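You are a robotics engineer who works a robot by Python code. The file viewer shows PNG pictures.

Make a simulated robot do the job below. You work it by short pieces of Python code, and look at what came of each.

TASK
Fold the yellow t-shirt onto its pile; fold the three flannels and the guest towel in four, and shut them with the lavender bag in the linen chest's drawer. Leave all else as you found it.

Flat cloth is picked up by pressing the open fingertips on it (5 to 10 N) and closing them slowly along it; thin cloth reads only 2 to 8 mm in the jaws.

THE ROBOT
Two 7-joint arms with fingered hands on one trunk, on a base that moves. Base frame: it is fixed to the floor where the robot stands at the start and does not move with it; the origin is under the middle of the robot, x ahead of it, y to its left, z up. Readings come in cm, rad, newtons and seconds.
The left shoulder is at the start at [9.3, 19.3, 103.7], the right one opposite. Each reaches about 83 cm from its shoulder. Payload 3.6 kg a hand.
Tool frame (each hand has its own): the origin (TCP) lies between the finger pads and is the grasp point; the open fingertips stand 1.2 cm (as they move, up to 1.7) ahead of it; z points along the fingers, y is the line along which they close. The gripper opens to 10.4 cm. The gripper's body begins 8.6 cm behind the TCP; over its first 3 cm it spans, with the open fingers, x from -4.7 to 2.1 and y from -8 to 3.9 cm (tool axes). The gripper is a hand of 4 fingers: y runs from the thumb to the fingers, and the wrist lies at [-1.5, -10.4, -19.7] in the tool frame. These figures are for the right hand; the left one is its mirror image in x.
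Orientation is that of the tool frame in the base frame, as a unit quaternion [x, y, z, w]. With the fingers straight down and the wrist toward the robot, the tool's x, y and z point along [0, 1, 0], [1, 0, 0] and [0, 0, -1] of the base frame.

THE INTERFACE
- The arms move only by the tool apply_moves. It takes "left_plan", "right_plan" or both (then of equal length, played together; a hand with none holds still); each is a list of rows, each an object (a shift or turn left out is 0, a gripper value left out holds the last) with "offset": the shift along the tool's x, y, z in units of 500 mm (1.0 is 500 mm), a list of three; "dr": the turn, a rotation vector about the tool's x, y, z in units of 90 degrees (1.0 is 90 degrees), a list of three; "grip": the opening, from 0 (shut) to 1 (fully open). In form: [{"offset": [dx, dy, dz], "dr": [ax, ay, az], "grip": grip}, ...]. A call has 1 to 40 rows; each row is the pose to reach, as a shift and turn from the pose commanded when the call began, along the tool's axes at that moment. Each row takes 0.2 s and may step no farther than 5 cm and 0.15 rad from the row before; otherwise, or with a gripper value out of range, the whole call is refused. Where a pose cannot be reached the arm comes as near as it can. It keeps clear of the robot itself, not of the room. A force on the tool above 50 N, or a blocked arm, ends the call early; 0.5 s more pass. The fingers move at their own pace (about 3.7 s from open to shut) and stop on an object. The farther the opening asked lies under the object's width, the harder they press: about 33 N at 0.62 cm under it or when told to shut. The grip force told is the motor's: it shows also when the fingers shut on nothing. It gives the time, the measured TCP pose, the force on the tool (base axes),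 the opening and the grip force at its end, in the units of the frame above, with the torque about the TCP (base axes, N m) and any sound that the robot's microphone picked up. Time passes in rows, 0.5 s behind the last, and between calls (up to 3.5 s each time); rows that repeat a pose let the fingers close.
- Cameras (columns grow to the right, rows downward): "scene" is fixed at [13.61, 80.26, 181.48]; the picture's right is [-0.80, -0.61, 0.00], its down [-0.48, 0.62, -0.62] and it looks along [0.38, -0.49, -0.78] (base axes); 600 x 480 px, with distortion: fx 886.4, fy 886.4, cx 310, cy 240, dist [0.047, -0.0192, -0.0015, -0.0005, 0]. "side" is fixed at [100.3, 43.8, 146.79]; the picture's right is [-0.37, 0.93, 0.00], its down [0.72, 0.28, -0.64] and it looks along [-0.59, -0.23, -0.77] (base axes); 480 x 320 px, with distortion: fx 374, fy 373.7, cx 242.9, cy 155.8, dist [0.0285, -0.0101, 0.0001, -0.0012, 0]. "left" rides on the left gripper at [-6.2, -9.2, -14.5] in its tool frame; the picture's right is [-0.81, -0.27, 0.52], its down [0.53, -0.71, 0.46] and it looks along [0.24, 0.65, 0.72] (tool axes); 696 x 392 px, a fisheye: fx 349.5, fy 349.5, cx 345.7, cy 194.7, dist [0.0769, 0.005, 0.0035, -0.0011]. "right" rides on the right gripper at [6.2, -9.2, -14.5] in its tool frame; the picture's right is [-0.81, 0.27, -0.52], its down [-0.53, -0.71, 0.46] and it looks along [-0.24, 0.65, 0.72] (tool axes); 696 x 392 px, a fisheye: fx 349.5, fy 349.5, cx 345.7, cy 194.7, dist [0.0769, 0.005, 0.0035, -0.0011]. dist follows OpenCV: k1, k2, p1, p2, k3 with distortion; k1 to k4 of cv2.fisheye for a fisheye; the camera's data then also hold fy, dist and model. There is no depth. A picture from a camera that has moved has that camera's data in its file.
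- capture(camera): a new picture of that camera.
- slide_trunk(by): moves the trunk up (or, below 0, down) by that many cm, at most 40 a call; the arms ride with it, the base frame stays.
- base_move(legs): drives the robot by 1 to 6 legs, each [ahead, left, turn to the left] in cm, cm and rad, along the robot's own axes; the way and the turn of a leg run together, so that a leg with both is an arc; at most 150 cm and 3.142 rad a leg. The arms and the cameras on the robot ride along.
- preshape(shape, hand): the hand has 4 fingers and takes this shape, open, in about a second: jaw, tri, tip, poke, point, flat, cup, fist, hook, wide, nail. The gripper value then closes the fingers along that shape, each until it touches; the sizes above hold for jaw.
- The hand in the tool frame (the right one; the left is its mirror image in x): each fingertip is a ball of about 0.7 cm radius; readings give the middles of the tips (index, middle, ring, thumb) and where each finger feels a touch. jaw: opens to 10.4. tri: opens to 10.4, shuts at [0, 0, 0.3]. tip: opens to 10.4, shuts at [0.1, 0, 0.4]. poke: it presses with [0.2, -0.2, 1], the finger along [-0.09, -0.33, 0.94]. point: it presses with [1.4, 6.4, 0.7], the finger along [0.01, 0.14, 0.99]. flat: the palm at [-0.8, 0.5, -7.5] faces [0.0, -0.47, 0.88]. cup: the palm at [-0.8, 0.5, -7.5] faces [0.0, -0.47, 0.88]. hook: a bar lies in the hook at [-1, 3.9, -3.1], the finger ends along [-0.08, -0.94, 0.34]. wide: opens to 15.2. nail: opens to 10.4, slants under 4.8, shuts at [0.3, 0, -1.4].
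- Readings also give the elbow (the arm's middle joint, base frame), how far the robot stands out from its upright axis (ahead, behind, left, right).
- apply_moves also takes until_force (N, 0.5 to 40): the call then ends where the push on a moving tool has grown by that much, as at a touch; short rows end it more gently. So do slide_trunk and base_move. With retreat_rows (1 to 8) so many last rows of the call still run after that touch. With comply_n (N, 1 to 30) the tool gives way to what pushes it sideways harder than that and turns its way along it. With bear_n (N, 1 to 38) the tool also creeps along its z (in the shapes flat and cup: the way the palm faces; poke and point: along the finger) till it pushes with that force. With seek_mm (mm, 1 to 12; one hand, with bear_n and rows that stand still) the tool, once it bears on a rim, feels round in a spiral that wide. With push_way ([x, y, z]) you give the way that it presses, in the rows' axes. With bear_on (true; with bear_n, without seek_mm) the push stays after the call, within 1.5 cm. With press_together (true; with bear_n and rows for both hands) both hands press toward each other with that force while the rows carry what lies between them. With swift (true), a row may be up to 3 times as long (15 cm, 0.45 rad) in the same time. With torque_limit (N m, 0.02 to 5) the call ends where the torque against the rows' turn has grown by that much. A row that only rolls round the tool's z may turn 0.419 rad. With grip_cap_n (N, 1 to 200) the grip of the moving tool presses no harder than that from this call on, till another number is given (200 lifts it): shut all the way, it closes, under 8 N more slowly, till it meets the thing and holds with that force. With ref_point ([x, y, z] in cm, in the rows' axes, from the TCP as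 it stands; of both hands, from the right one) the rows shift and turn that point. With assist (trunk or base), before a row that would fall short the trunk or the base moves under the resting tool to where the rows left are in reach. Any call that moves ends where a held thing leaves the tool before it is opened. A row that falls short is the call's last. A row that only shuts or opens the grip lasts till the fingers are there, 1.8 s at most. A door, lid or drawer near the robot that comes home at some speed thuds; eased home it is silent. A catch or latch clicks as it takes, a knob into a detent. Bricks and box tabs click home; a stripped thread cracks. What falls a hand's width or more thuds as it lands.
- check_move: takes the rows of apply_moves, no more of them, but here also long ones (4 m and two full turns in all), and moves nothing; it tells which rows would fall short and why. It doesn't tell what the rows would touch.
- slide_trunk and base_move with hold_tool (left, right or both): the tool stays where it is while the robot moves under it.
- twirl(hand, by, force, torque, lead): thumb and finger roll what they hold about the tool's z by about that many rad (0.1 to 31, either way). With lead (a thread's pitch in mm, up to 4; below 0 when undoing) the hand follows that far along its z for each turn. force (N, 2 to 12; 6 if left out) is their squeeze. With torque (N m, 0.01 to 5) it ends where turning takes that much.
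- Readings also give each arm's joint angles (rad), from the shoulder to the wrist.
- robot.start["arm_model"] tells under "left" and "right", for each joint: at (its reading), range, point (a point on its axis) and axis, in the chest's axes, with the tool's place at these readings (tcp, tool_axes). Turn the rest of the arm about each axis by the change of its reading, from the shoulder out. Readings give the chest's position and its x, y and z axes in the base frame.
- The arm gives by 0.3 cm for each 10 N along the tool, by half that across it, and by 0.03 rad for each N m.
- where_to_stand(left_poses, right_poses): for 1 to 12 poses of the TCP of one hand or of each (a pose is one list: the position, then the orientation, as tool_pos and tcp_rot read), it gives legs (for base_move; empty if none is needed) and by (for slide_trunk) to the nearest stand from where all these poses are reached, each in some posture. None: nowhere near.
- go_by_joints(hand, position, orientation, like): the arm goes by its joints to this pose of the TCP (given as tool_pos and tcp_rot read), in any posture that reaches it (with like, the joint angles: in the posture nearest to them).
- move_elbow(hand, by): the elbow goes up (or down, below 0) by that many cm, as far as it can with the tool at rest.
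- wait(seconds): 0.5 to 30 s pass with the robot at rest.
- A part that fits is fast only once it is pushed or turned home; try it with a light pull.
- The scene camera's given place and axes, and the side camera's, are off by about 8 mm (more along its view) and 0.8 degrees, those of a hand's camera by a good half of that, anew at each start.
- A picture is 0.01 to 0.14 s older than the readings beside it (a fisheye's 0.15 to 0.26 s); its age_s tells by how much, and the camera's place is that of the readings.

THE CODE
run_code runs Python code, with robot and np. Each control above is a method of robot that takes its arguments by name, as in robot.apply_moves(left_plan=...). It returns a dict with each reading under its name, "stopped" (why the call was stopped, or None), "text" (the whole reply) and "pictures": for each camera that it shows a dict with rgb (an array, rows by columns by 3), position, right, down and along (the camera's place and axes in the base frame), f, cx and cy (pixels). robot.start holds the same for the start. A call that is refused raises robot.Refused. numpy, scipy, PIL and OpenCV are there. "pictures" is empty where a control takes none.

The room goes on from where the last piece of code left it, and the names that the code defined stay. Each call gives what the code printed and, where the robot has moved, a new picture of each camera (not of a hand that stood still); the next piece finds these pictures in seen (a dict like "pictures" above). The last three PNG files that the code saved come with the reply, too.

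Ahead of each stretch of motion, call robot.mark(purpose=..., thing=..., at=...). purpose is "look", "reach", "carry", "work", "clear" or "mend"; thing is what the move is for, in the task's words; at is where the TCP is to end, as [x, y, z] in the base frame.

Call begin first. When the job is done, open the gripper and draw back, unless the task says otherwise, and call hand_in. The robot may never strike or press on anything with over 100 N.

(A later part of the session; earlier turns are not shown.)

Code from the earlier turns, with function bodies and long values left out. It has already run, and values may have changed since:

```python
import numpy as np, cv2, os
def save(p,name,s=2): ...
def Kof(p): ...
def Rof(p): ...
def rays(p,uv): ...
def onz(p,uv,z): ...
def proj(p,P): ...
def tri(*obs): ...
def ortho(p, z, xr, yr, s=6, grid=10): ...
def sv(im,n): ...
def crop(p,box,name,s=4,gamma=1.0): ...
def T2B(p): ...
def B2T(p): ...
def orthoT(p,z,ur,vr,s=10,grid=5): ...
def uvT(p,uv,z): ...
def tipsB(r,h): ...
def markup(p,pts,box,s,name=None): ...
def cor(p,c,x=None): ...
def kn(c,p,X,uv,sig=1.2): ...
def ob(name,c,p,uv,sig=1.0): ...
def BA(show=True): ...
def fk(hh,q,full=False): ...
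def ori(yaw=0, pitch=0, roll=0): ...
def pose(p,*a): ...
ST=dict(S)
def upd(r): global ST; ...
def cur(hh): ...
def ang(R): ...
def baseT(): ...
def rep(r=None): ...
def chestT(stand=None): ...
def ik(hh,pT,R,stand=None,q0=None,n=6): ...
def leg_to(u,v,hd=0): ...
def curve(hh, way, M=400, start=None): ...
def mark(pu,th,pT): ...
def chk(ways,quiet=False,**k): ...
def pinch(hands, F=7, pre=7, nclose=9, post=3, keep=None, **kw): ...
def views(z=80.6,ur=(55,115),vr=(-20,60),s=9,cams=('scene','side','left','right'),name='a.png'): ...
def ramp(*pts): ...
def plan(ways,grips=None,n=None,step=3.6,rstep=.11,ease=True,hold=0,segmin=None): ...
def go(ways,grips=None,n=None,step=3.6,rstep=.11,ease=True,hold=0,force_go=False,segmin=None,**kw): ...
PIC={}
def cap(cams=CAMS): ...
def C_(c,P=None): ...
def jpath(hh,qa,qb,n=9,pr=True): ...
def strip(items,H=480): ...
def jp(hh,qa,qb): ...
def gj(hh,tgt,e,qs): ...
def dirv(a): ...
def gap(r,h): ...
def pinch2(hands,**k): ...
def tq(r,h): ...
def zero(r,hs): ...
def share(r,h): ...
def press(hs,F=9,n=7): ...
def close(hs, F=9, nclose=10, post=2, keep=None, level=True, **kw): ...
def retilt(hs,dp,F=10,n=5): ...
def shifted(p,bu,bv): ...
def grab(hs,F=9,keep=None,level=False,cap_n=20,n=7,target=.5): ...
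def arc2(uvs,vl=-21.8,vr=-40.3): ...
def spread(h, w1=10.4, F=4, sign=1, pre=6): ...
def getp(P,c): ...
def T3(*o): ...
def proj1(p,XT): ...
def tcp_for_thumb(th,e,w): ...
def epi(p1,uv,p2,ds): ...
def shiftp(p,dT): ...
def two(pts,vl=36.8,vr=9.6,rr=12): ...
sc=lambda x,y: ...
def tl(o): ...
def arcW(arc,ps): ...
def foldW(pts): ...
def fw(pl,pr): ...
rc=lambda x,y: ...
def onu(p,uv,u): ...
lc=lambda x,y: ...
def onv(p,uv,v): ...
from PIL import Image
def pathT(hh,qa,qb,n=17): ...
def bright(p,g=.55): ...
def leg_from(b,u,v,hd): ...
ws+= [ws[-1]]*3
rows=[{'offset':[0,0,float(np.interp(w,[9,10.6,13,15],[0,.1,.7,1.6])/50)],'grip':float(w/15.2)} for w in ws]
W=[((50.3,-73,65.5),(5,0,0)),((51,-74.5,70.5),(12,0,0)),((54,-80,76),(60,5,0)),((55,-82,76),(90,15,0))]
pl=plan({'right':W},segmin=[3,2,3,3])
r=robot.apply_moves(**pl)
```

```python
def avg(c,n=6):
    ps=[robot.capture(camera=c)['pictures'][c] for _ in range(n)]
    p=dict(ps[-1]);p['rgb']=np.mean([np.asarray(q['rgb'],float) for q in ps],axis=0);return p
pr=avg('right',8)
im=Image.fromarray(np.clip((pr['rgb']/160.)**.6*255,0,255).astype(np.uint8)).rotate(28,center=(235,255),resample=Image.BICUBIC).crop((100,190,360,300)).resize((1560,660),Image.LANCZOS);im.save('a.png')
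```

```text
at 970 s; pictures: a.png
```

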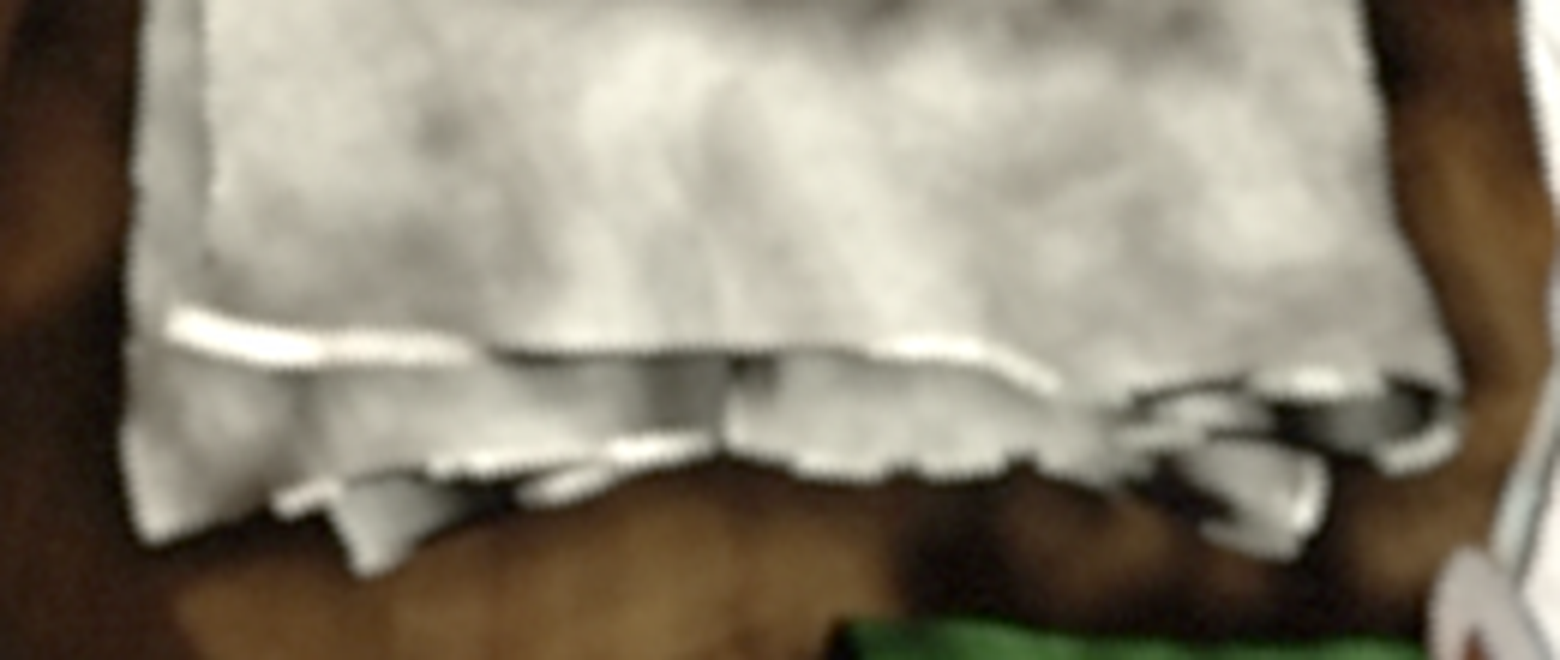

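```python
mark('carry','lavender bag',(42.9,-100.8,63))
WR=[((56,-92,86),(88,8,0)),((58,-108,92),(85,0,0)),((58,-116,92),(85,0,0))]
WL=[((49,-60,95),(-82,0,0)),((46.5,-76,91),(-88,0,-2)),((44.5,-94,83),(-95,0,-5))]
r=go({'right':WR,'left':WL})
r=go({'left':[((43.4,-100.3,74),(-98,0,-6)),((42.9,-100.8,65),(-98,0,-6))]})
cap()
crop(PIC['left'],(200,60,560,392),'a.png',3,.5)
crop(PIC['right'],(0,100,420,392),'b.png',3,.55)
```

```text
t 973.6 stopped: None [('left_touch', [[-0.63, 2.63, 0.4], [1.09, 2.52, 0.32], [2.7, 2.45, -0.04], [0.08, -2.49, 0.3]])]
  left [ 44.5 -94.   83. ] ypr [-95.  -0.  -5.] F [ 0.9 -0.  -0.3] w 4.55 gf 9.5 elb [ 48. -55.  99.] q [ 1.57 -0.04 -1.44  1.68  1.14 -1.11  0.01]
  right [  57.9 -116.    92.1] ypr [85.  0. -0.] F [ 0.2 -0.6 -0.1] w 9.67 gf 0.1 elb [  31. -119.  116.] q [ 2.43  1.32 -2.09  1.2  -0.77  1.48  1.42]
  base [ 13.3 -70.2  -0.7] chest [ 19.3 -70.2 114.9] trunk [-37.3, 16.3] out [50.0, 27.0, 26.0, 64.0]
t 975.5 stopped: None [('left_touch', [[-0.59, 2.56, 0.34], [1.1, 2.46, 0.26], [2.66, 2.39, -0.06], [-0.06, -2.54, 0.28]])]
  left [  42.9 -100.8   64.9] ypr [-98.  -0.  -6.] F [ 0.4 -0.4 -0.1] w 4.55 gf 9.2 elb [ 41. -64.  94.] q [ 1.3  -0.34 -1.62  0.92  1.22 -0.76 -0.49]
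  right [  57.9 -116.    92.1] ypr [85.  0. -0.] F [ 0.3 -0.6 -0.1] w 9.67 gf 0.0 elb [  31. -119.  116.] q [ 2.43  1.32 -2.09  1.2  -0.77  1.48  1.42]
  base [ 13.3 -70.2  -0.7] chest [ 19.3 -70.2 115. ] trunk [-37.3, 16.3] out [50.0, 27.0, 26.0, 64.0]
at 976 s; pictures: scene, right, left, side, a.png, b.png
```

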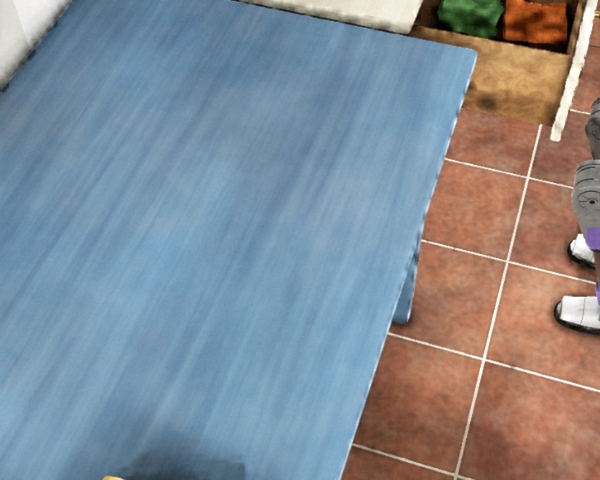

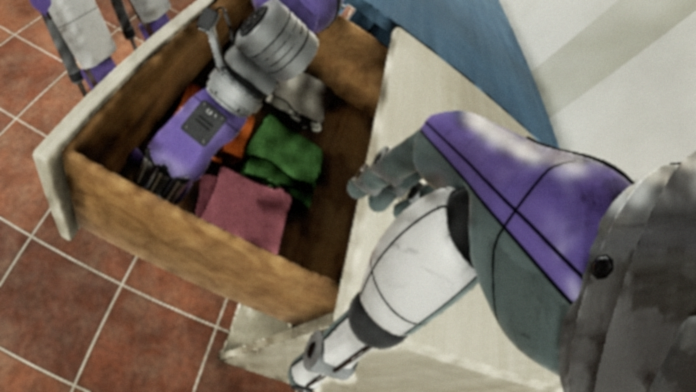

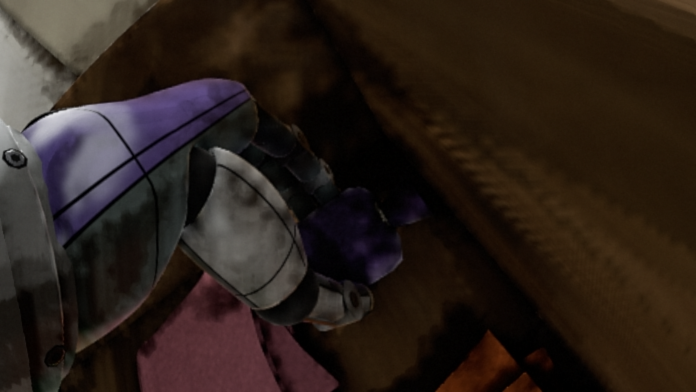

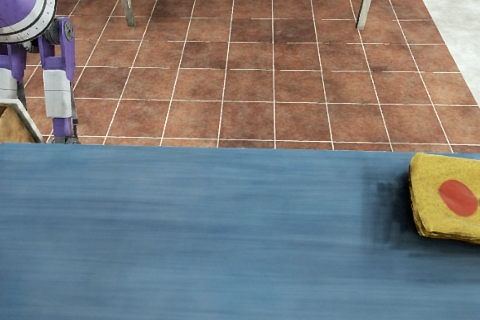

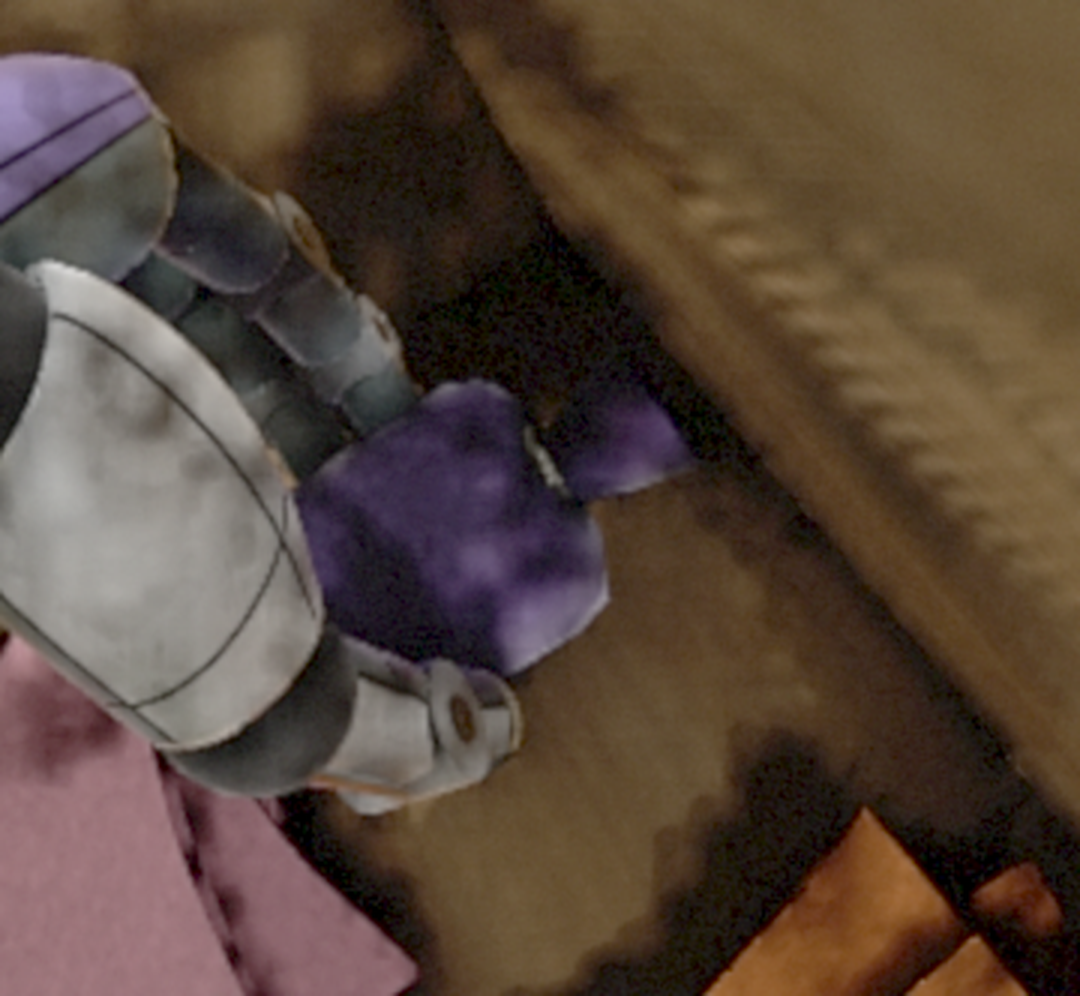

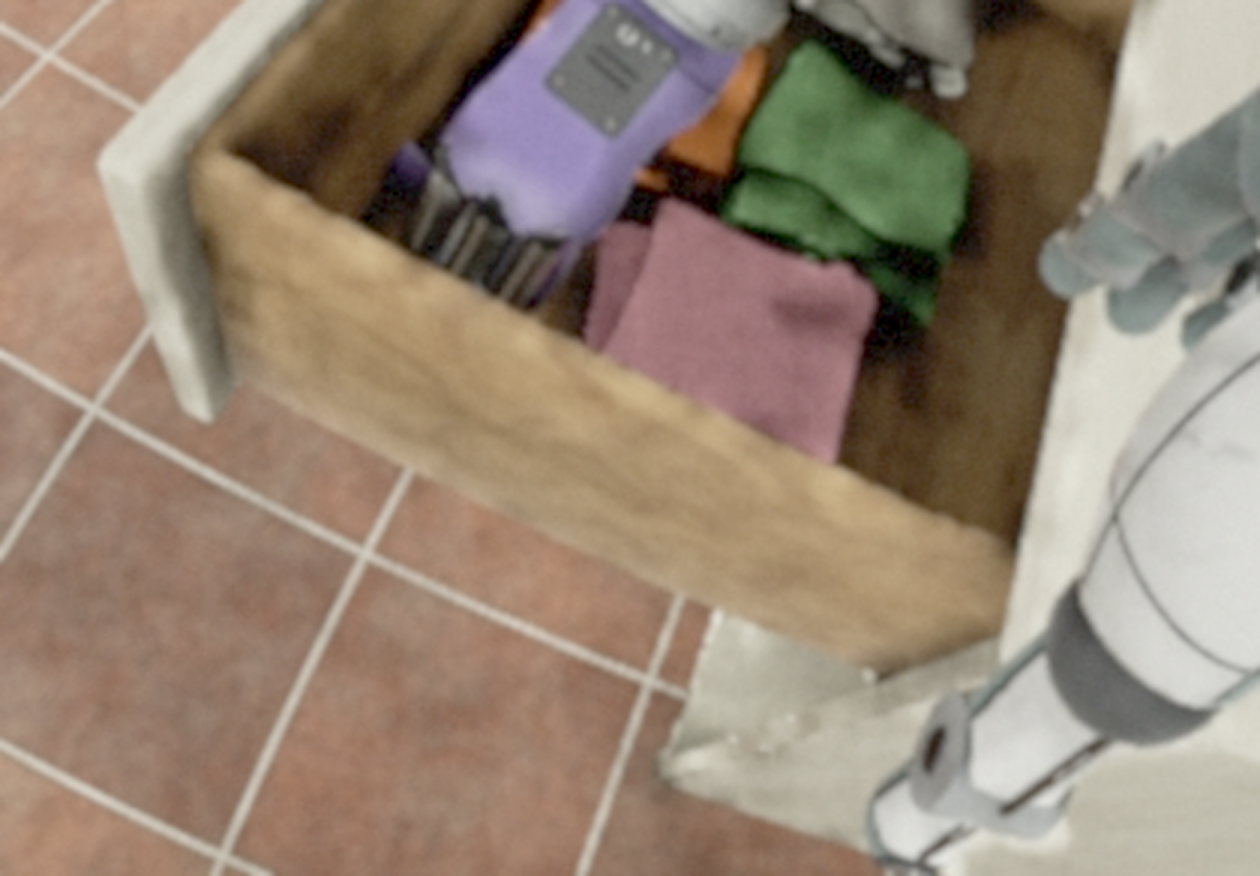

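```python
r=go({'left':[((42.9,-100.8,62.3),(-98,0,-6))]},segmin=[6],ease=False,until_force=2.5)
p=B2T(cur('left')[0])
mark('clear','lavender bag',(46,-90,78))
r=go({'left':[((p[0],p[1],p[2]+.15),(-98,0,-6)),((43.2,-100.5,68),(-98,0,-6)),((46,-92,77),(-94,0,-4))]},grips={'left':6.4},segmin=[5,3,3],ease=False)
cap()
crop(PIC['left'],(200,60,560,392),'a.png',3,.5)
crop(PIC['right'],(0,40,420,332),'b.png',3,.55)
```

```text
t 977.6 stopped: stopped in row 6 (left hand): the force on the tool changed by as much as was asked; the commanded pose now lies on the row's line, as far along as the tool got [('left_touch', [[-0.63, 2.59, 0.38], [1.12, 2.55, 0.34], [2.71, 2.46, 0.05], [0.04, -2.55, 0.31]])]
  left [  42.8 -100.9   62.5] ypr [-98.   0.  -6.] F [0.3 0.1 1. ] w 4.55 gf 8.9 elb [ 39. -66.  93.] q [ 1.25 -0.39 -1.6   0.77  1.27 -0.73 -0.65]
  right [  57.9 -116.    92.1] ypr [85.  0. -0.] F [ 0.2 -0.6 -0.1] w 9.67 gf 0.0 elb [  31. -119.  116.] q [ 2.43  1.32 -2.09  1.2  -0.77  1.48  1.42]
  base [ 13.3 -70.2  -0.7] chest [ 19.3 -70.2 115. ] trunk [-37.3, 16.3] out [50.0, 27.0, 26.0, 64.0]
t 980.4 stopped: None []
  left [ 46.  -91.9  77. ] ypr [-94.  -0.  -4.] F [ 0.3 -0.2  0. ] w 6.5 gf 0.1 elb [ 47. -53.  96.] q [ 1.5   0.04 -1.52  1.64  1.09 -0.99 -0.07]
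  right [  57.9 -116.    92.1] ypr [85.  0. -0.] F [ 0.5 -0.8 -0.1] w 9.67 gf 0.0 elb [  31. -119.  116.] q [ 2.43  1.32 -2.09  1.2  -0.77  1.48  1.42]
  base [ 13.3 -70.2  -0.7] chest [ 19.3 -70.2 115. ] trunk [-37.3, 16.3] out [50.0, 27.0, 26.0, 64.0]
at 980 s; pictures: scene, left, side, a.png, b.png
```

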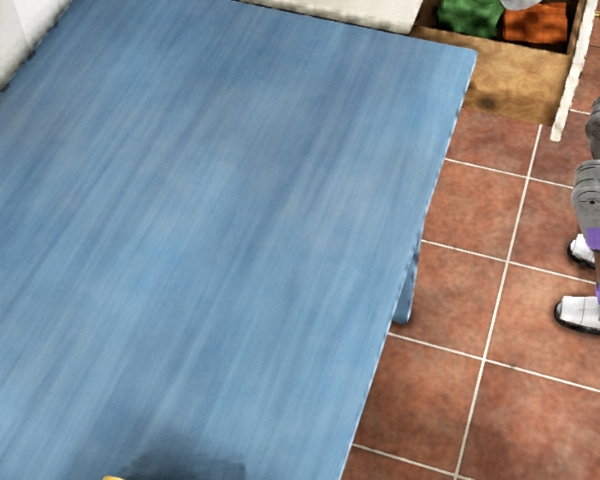

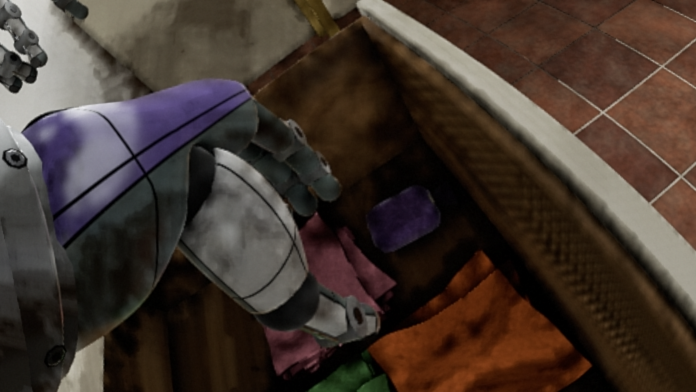

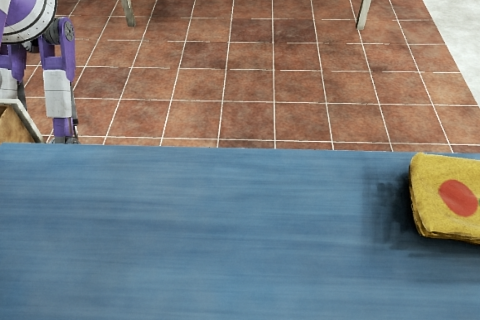

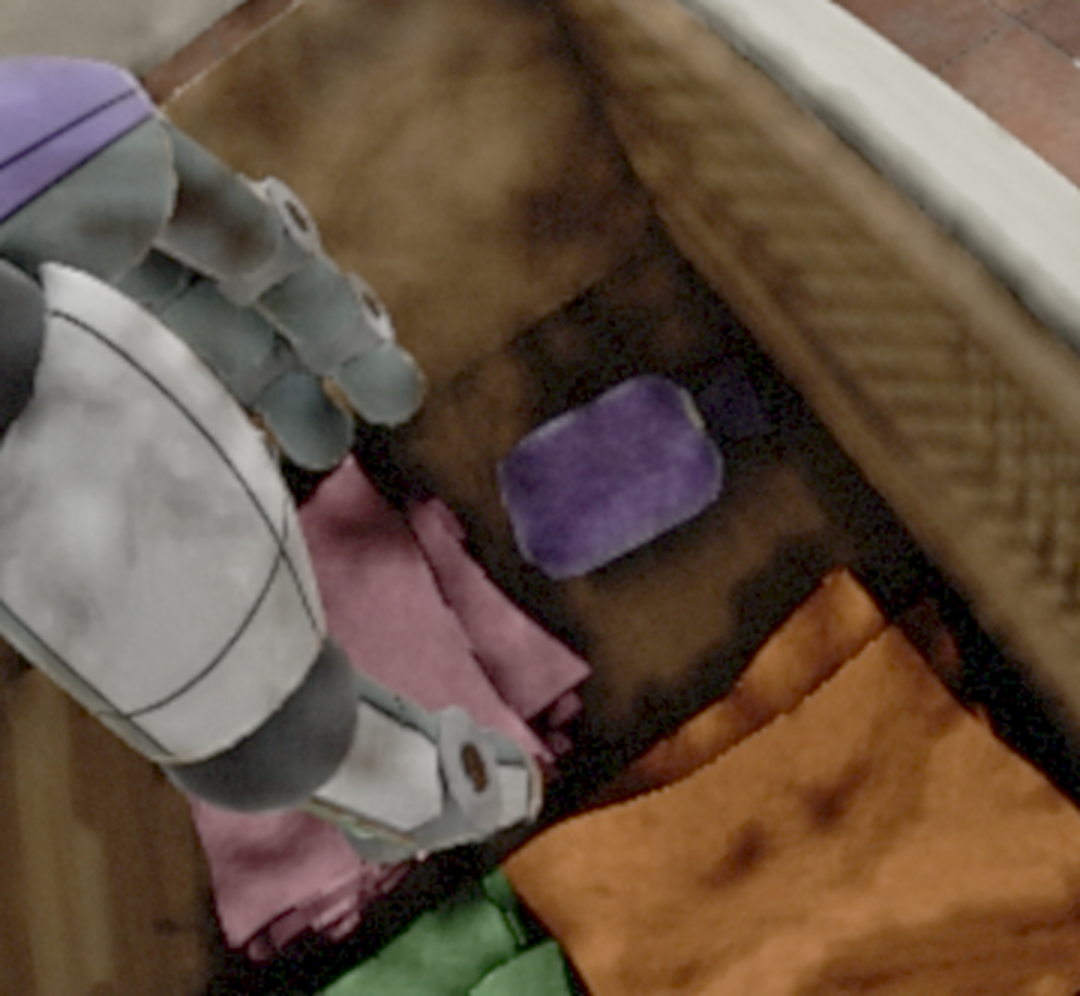

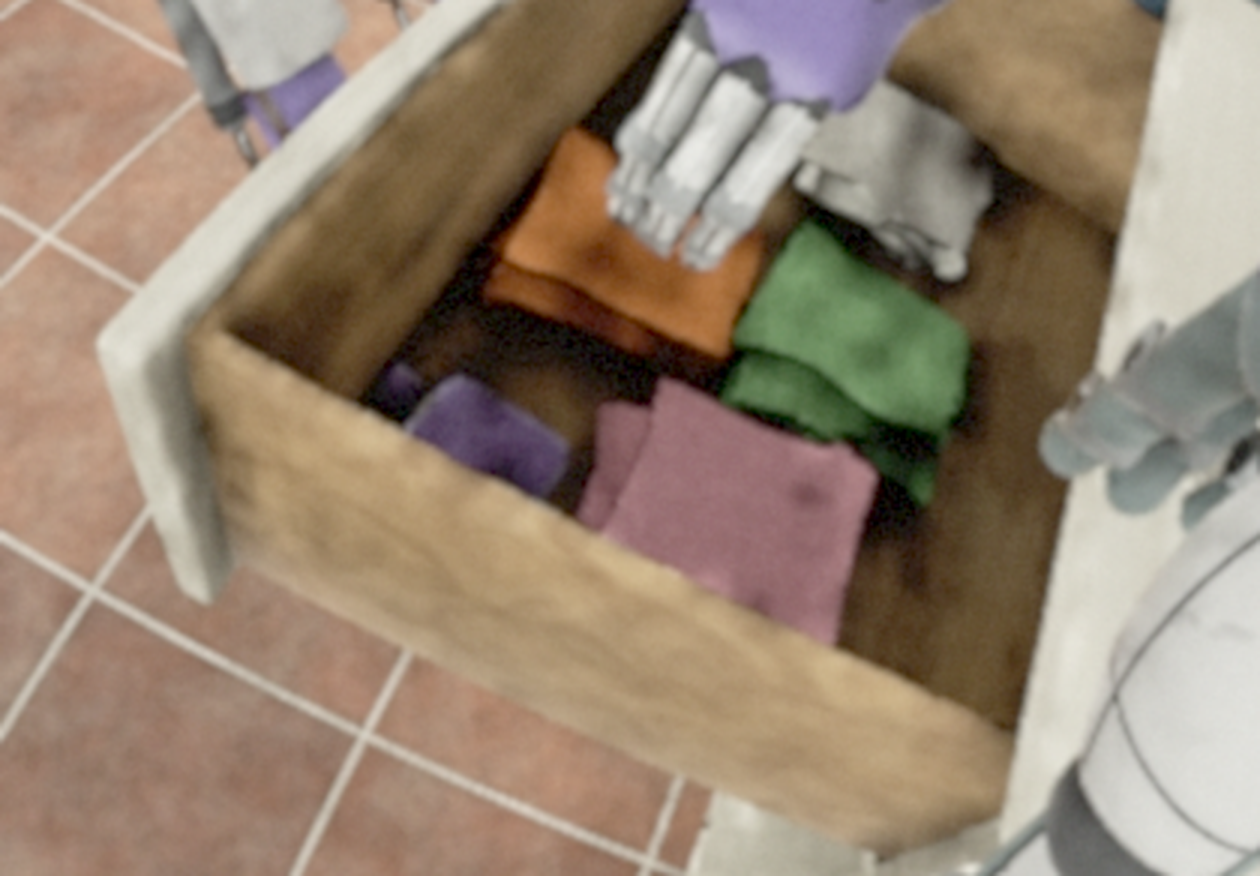

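```python
TIP={'right':np.array([1.4,6.4,.7]),'left':np.array([-1.4,6.4,.7])}
def tcp_for(h,tip,e): return B2T(T2B(np.array(tip,float))-ori(*e)@TIP[h])
def tipT(h): p,R=cur(h);return B2T(p+R@TIP[h])
print(uvT(cor(pr,'right'),(160,248),61.3),uvT(cor(pr,'right'),(294,314),61.8))
mark('mend','guest towel',(44.4,-76.5,62))
r=robot.preshape(shape='point',hand='left');rep(r);print(r['left_fingertips'])
r=robot.preshape(shape='point',hand='right');rep(r);print(r['right_fingertips'])
eL=(-90,-18,-5);eR=(90,-18,-10)
WL=[(tcp_for('left',(44.5,-84,75),(-92,-10,-4)),(-92,-10,-4)),(tcp_for('left',(44.4,-77.5,71),eL),eL),(tcp_for('left',(44.4,-76.5,67),eL),eL)]
WR=[(tcp_for('right',(56,-98,86),(88,-6,-4)),(88,-6,-4)),(tcp_for('right',(56.5,-81,76),eR),eR),(tcp_for('right',(57.7,-76.5,67),eR),eR)]
print(WL,WR);chk({'left':WL,'right':WR})
for h,W in(('left',WL),('right',WR)): print(ik(h,W[-1][0],ori(*W[-1][1]),None,np.array(ST[h+'_joint angles']),1))
```

```text
[[ 44.9 -76.6  61.3]] [[ 58.2 -76.2  61.8]]
t 982.0 stopped: None []
  left [ 46. -92.  77.] ypr [-94.  -0.  -4.] F [ 0.4 -0.1  0. ] w 0.0 gf 0.1 elb [ 47. -53.  96.] q [ 1.5   0.04 -1.52  1.64  1.09 -0.99 -0.08]
  right [  57.9 -116.    92.1] ypr [85.  0. -0.] F [ 0.2 -0.5  0. ] w 9.67 gf 0.1 elb [  31. -119.  116.] q [ 2.43  1.32 -2.09  1.2  -0.77  1.48  1.42]
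  base [ 13.3 -70.2  -0.7] chest [ 19.3 -70.2 115. ] trunk [-37.3, 16.3] out [50.0, 27.0, 26.0, 64.0]
[[-1.48, 6.62, -0.34], [0.91, -0.8, -5.17], [2.51, -1.03, -5.95], [-1.9, 3.36, -2.78]]
t 983.6 stopped: None []
  left [ 46. -92.  77.] ypr [-94.  -0.  -4.] F [ 0.3 -0.2  0.1] w 0.0 gf 0.1 elb [ 47. -53.  96.] q [ 1.5   0.04 -1.52  1.63  1.09 -0.99 -0.08]
  right [  57.9 -116.    92.1] ypr [85.  0. -0.] F [ 0.2 -0.7 -0.1] w 9.59 gf 0.2 elb [  31. -119.  116.] q [ 2.43  1.32 -2.09  1.2  -0.77  1.48  1.42]
  base [ 13.3 -70.2  -0.7] chest [ 19.3 -70.2 115. ] trunk [-37.3, 16.3] out [50.0, 27.0, 26.0, 64.0]
[[1.38, 6.32, -0.16], [-0.97, -0.64, -5.59], [-2.52, -1.05, -6.02], [1.72, 3.3, -2.72]]
[(array([ 46.16086219, -77.85575003,  76.7028591 ]), (-92, -10, -4)), (array([ 45.8556816 , -71.59102141,  73.52486893]), (-90, -18, -5)), (array([ 45.8556816 , -70.59102141,  69.52486893]), (-90, -18, -5))] [(array([  57.12770955, -104.32494978,   87.46057574]), (88, -6, -4)), (array([ 57.75717713, -86.79861174,  78.86454317]), (90, -18, -10)), (array([ 58.95717713, -82.29861174,  69.86454317]), (90, -18, -10))]
15 rows: ['every row is in reach']
(np.float64(0.0), array([ 1.48,  0.5 , -1.65,  1.92,  1.03, -1.1 , -0.06]), array([ 45., -39.,  97.]))
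(np.float64(0.0), array([ 1.83,  0.71, -1.95,  1.77, -1.92,  0.72,  2.66]), array([  45., -108.,  106.]))
at 984 s; pictures: scene, left, side
```

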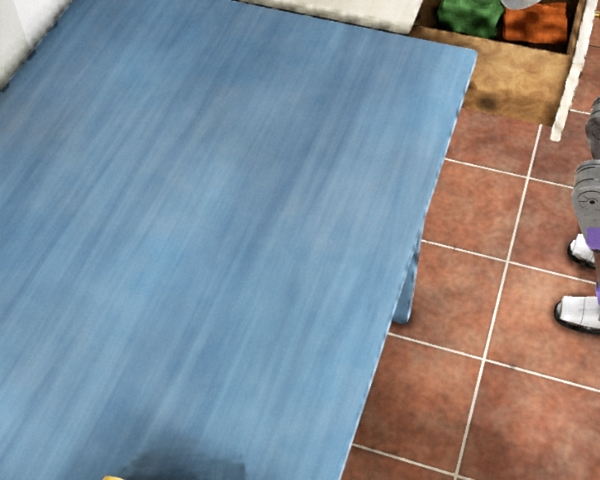

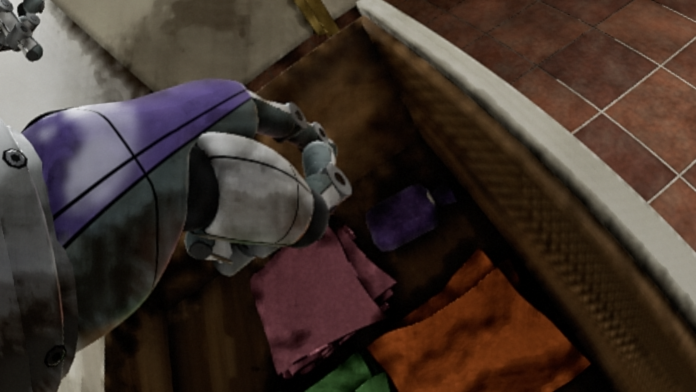

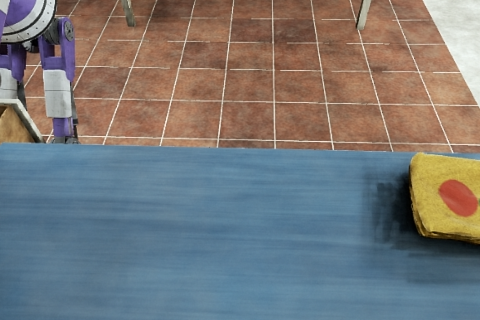

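```python
eL=(-90,-16,-5);eR=(90,-14,-10)
WL=[(tcp_for('left',(44.7,-84,74),(-92,-10,-4)),(-92,-10,-4)),(tcp_for('left',(44.8,-77.5,69.5),eL),eL),(tcp_for('left',(44.9,-76.3,65.5),eL),eL)]
WR=[(tcp_for('right',(56,-98,86),(88,-5,-4)),(88,-5,-4)),(tcp_for('right',(56.8,-81,75),eR),eR),(tcp_for('right',(57.8,-76.2,65.5),eR),eR)]
for e in [(90,-14,-22)]: print(ik('right',tcp_for('right',(62,-76.2,61.5),e),ori(*e),None,np.array([1.83,0.71,-1.95,1.77,-1.92,0.72,2.66]),1))
r=go({'left':WL,'right':WR})
print(tipT('left'),tipT('right'))
print(B2T(tipsB(r,'left')).round(1),B2T(tipsB(r,'right')).round(1))
cap()
pl_=avg('left',5);pr_=avg('right',5)
crop(pl_,(160,40,640,392),'a.png',3,.55)
crop(pr_,(40,40,520,392),'b.png',3,.55)
sv(np.hstack([orthoT(bright(cor(p,c)),61.6,(36,66),(-86,-62),28) for p,c in ((pl_,'left'),(pr_,'right'))]),'c.png')
```

```text
(np.float64(0.0), array([ 1.66,  0.67, -1.92,  1.58, -2.16,  0.46,  2.63]), array([  44., -107.,  102.]))
t 987.1 stopped: None []
  left [ 46.4 -70.3  67.8] ypr [-90. -16.  -5.] F [ 0.3 -0.2  0.3] w 0.0 gf 0.1 elb [ 44. -38.  97.] q [ 1.45  0.52 -1.65  1.87  1.04 -1.02 -0.13]
  right [ 59.1 -82.2  68. ] ypr [ 90. -14. -10.] F [ 0.1 -0.8 -0.2] w 0.0 gf 0.1 elb [  45. -108.  107.] q [ 1.87  0.69 -2.08  1.71 -1.82  0.53  2.6 ]
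  base [ 13.3 -70.2  -0.7] chest [ 19.3 -70.2 114.9] trunk [-37.3, 16.3] out [50.0, 27.0, 38.0, 45.0]
[ 44.95042245 -76.28489905  65.48955419] [ 57.84835694 -76.18081752  65.52442234]
[[ 45.1 -76.4  66.1]
 [ 47.8 -71.1  73.4]
 [ 49.4 -71.   73.8]
 [ 44.9 -74.   69.7]] [[ 57.8 -76.1  66.2]
 [ 59.2 -81.5  73.7]
 [ 60.5 -81.5  74.6]
 [ 56.9 -78.6  69.5]]
at 987 s; pictures: scene, right, left, side, a.png, b.png, c.png
```

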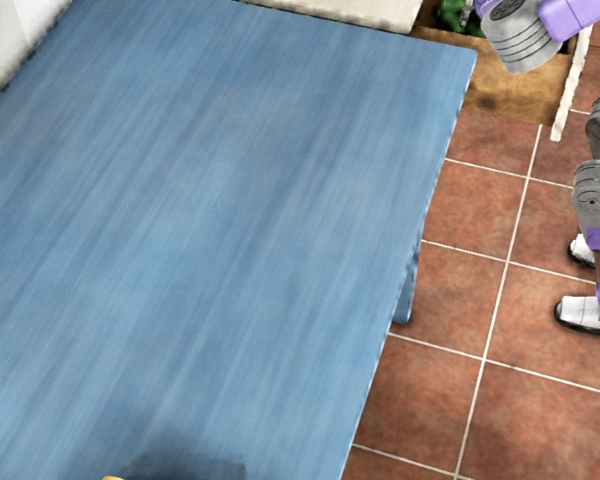

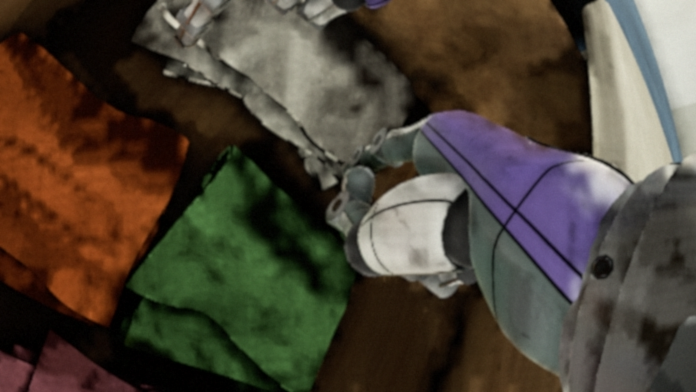

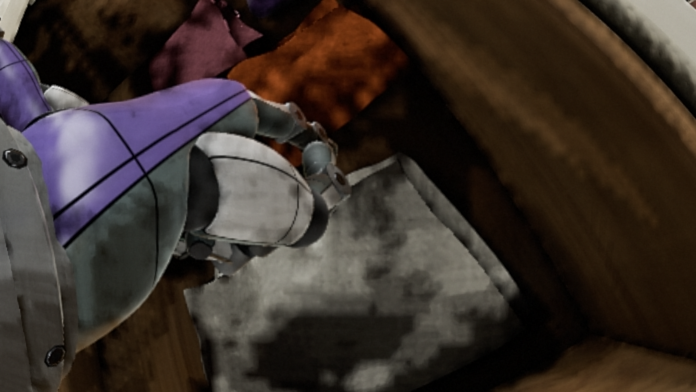

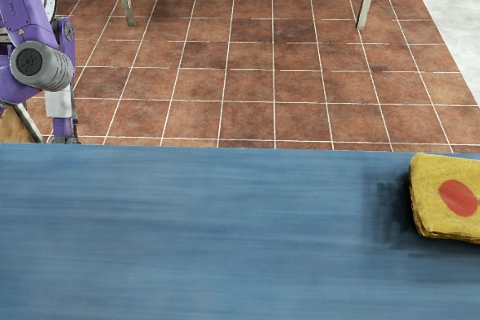

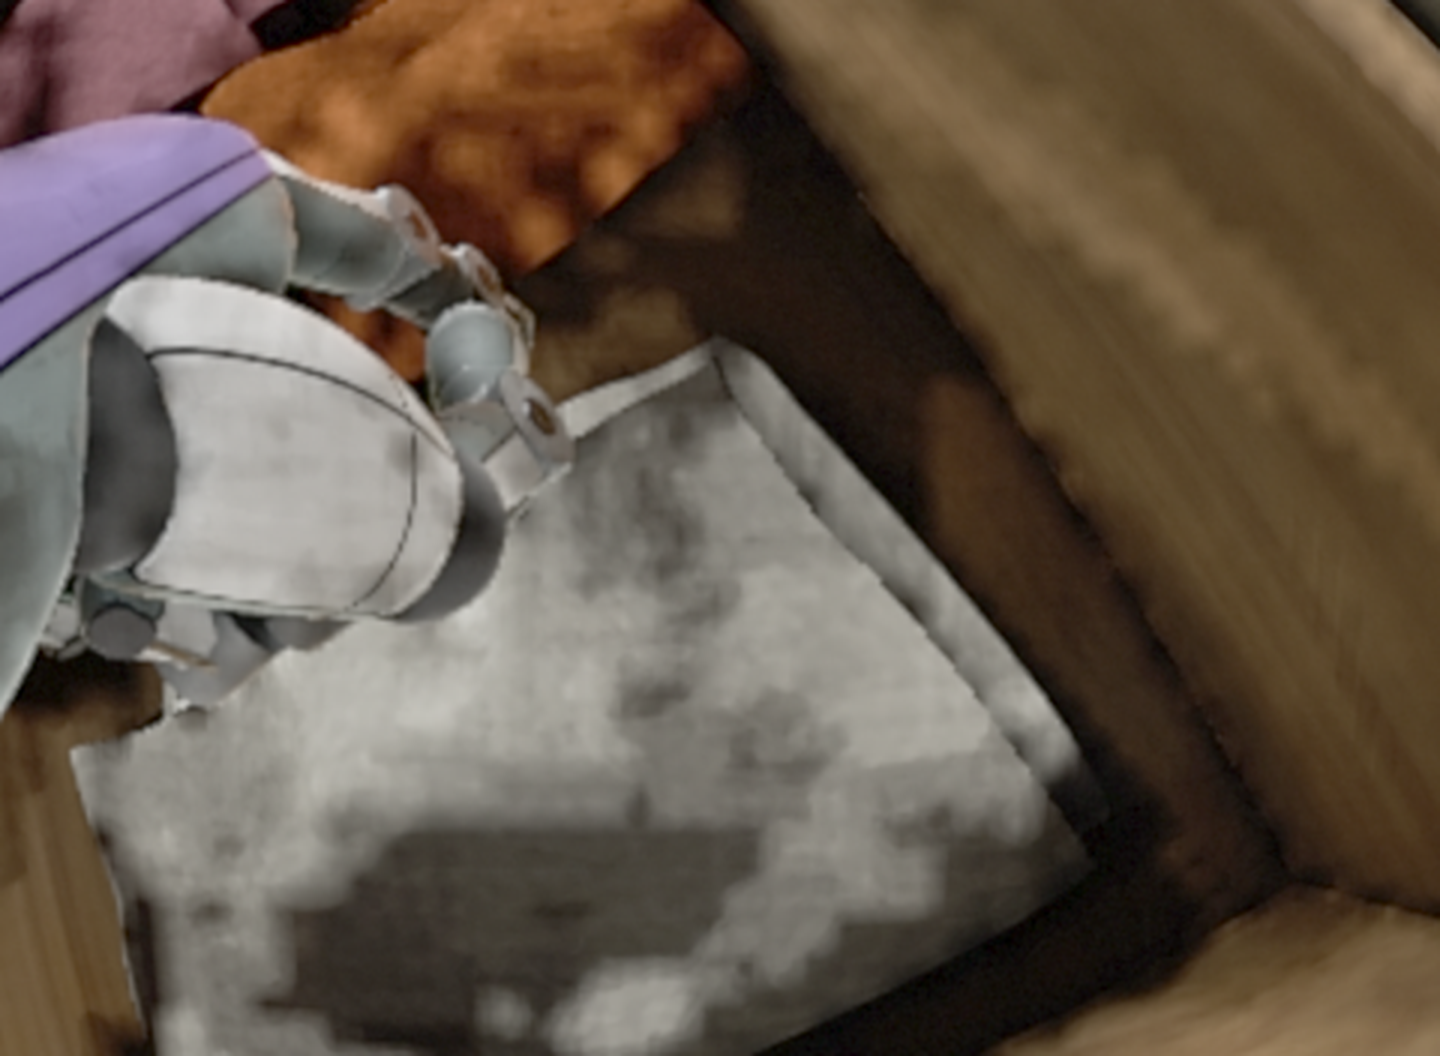

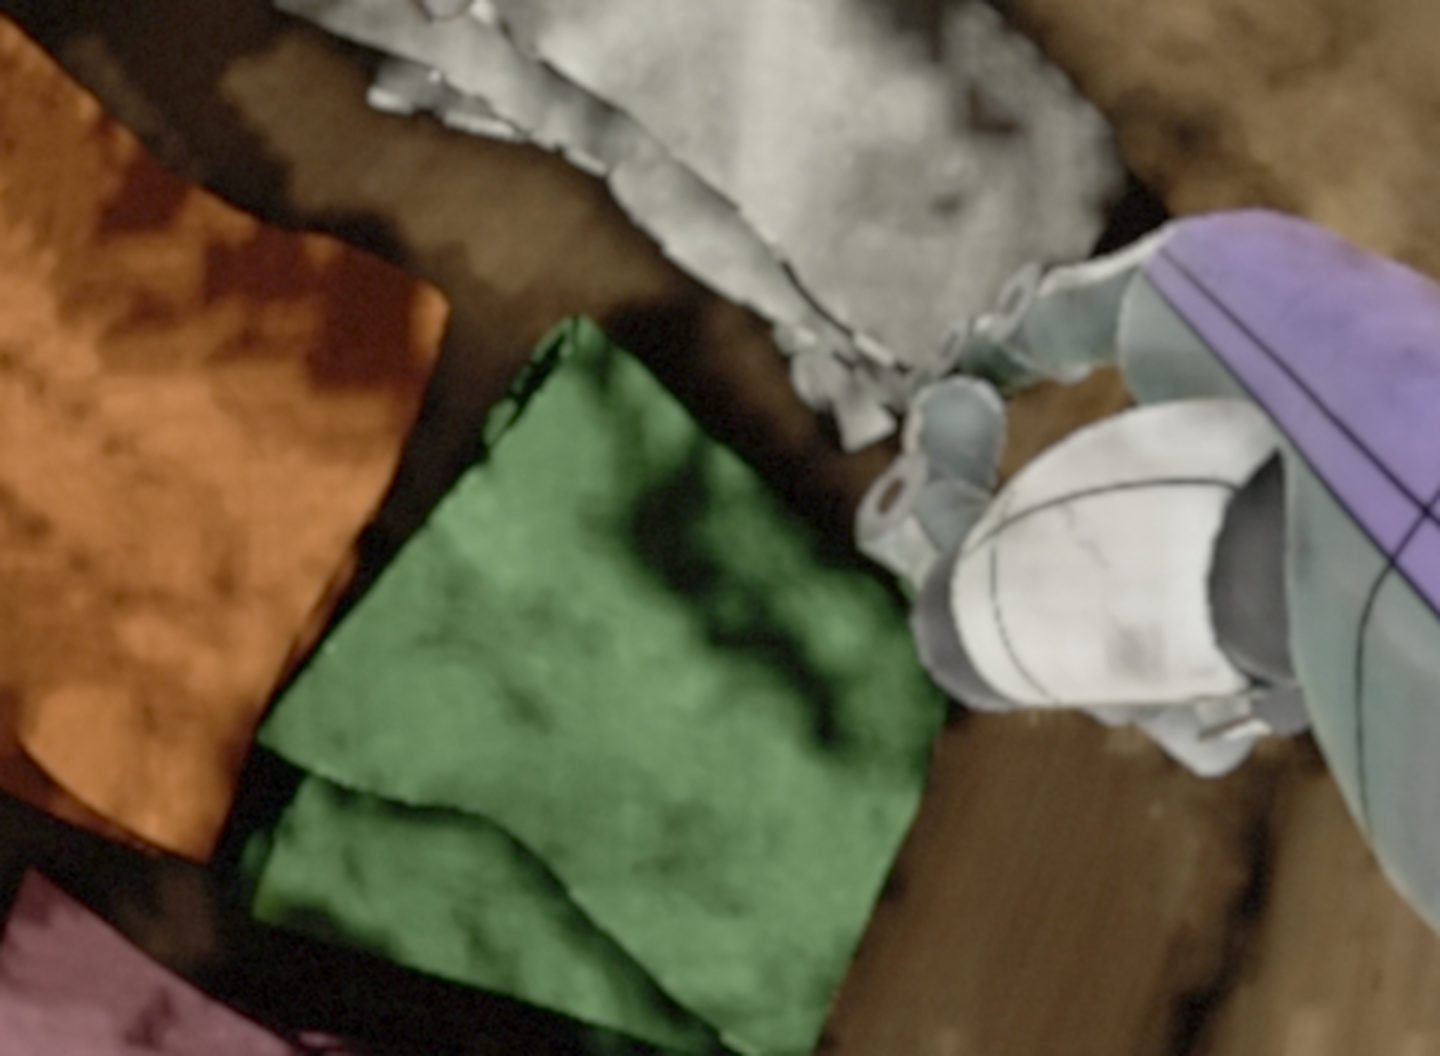

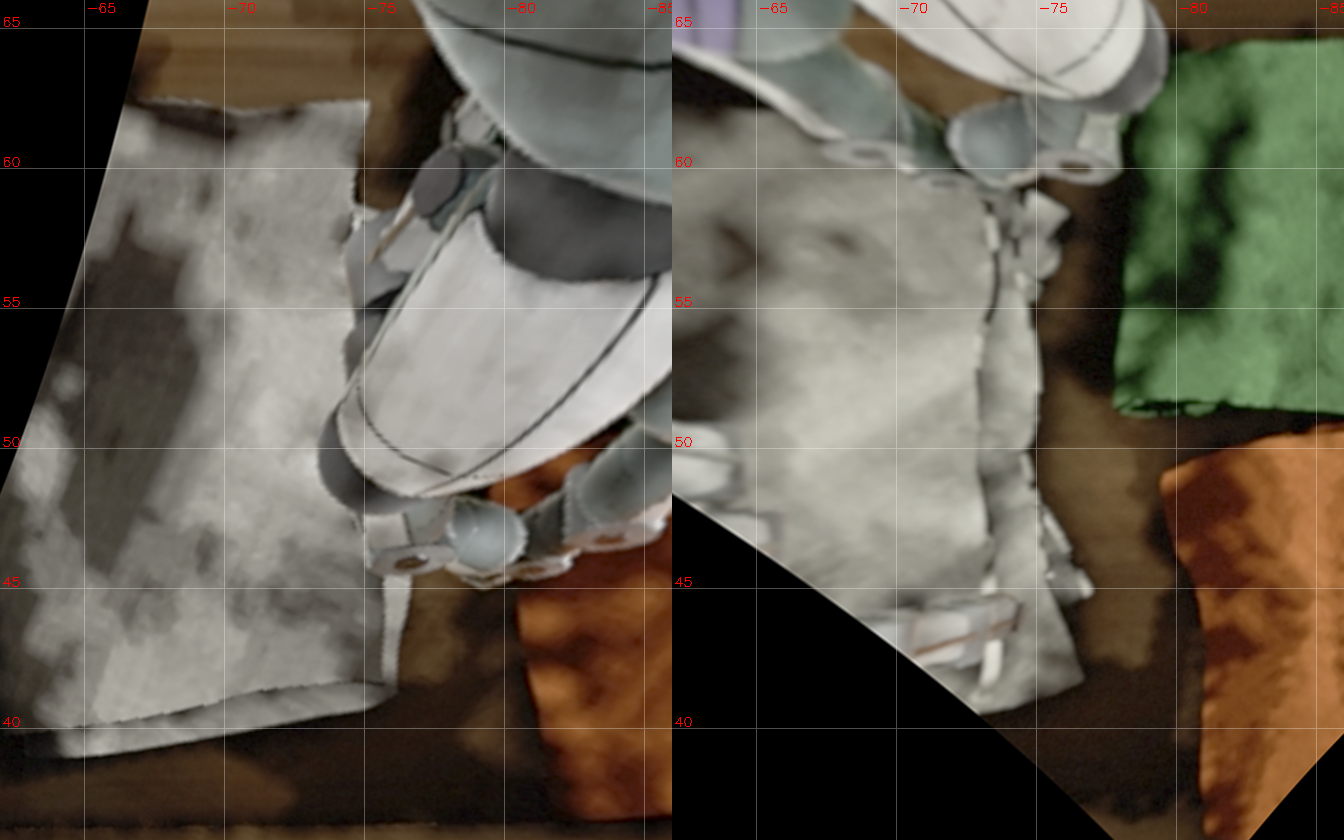

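```python
a=cor(pr,'right');b=cor(pr_,'right');l=cor(pl_,'left')
print('L4 corner',T3((a,(156.5,247)),(b,(164,74))))
print('loop corner',T3((a,(292.9,316)),(b,(322.7,189.3))))
print('loop far top',T3((a,(304,306)),(b,(338,181))))
print('L2 corner',T3((a,(126.3,225.5)),(b,(132,41.5))))
crop(pr_,(130,20,230,100),'a.png',12,.6);crop(pr_,(280,130,370,210),'b.png',12,.6)
```

```text
L4 corner (array([ 44.7, -76.7,  61.1]), [0.12, 0.12])
loop corner (array([ 58.5, -75.9,  61.1]), [0.1, 0.1])
loop far top (array([ 58.8, -75.3,  62.5]), [0.06, 0.06])
L2 corner (array([ 41.2, -75.9,  60.3]), [0.12, 0.12])
at 987 s; pictures: a.png, b.png
```

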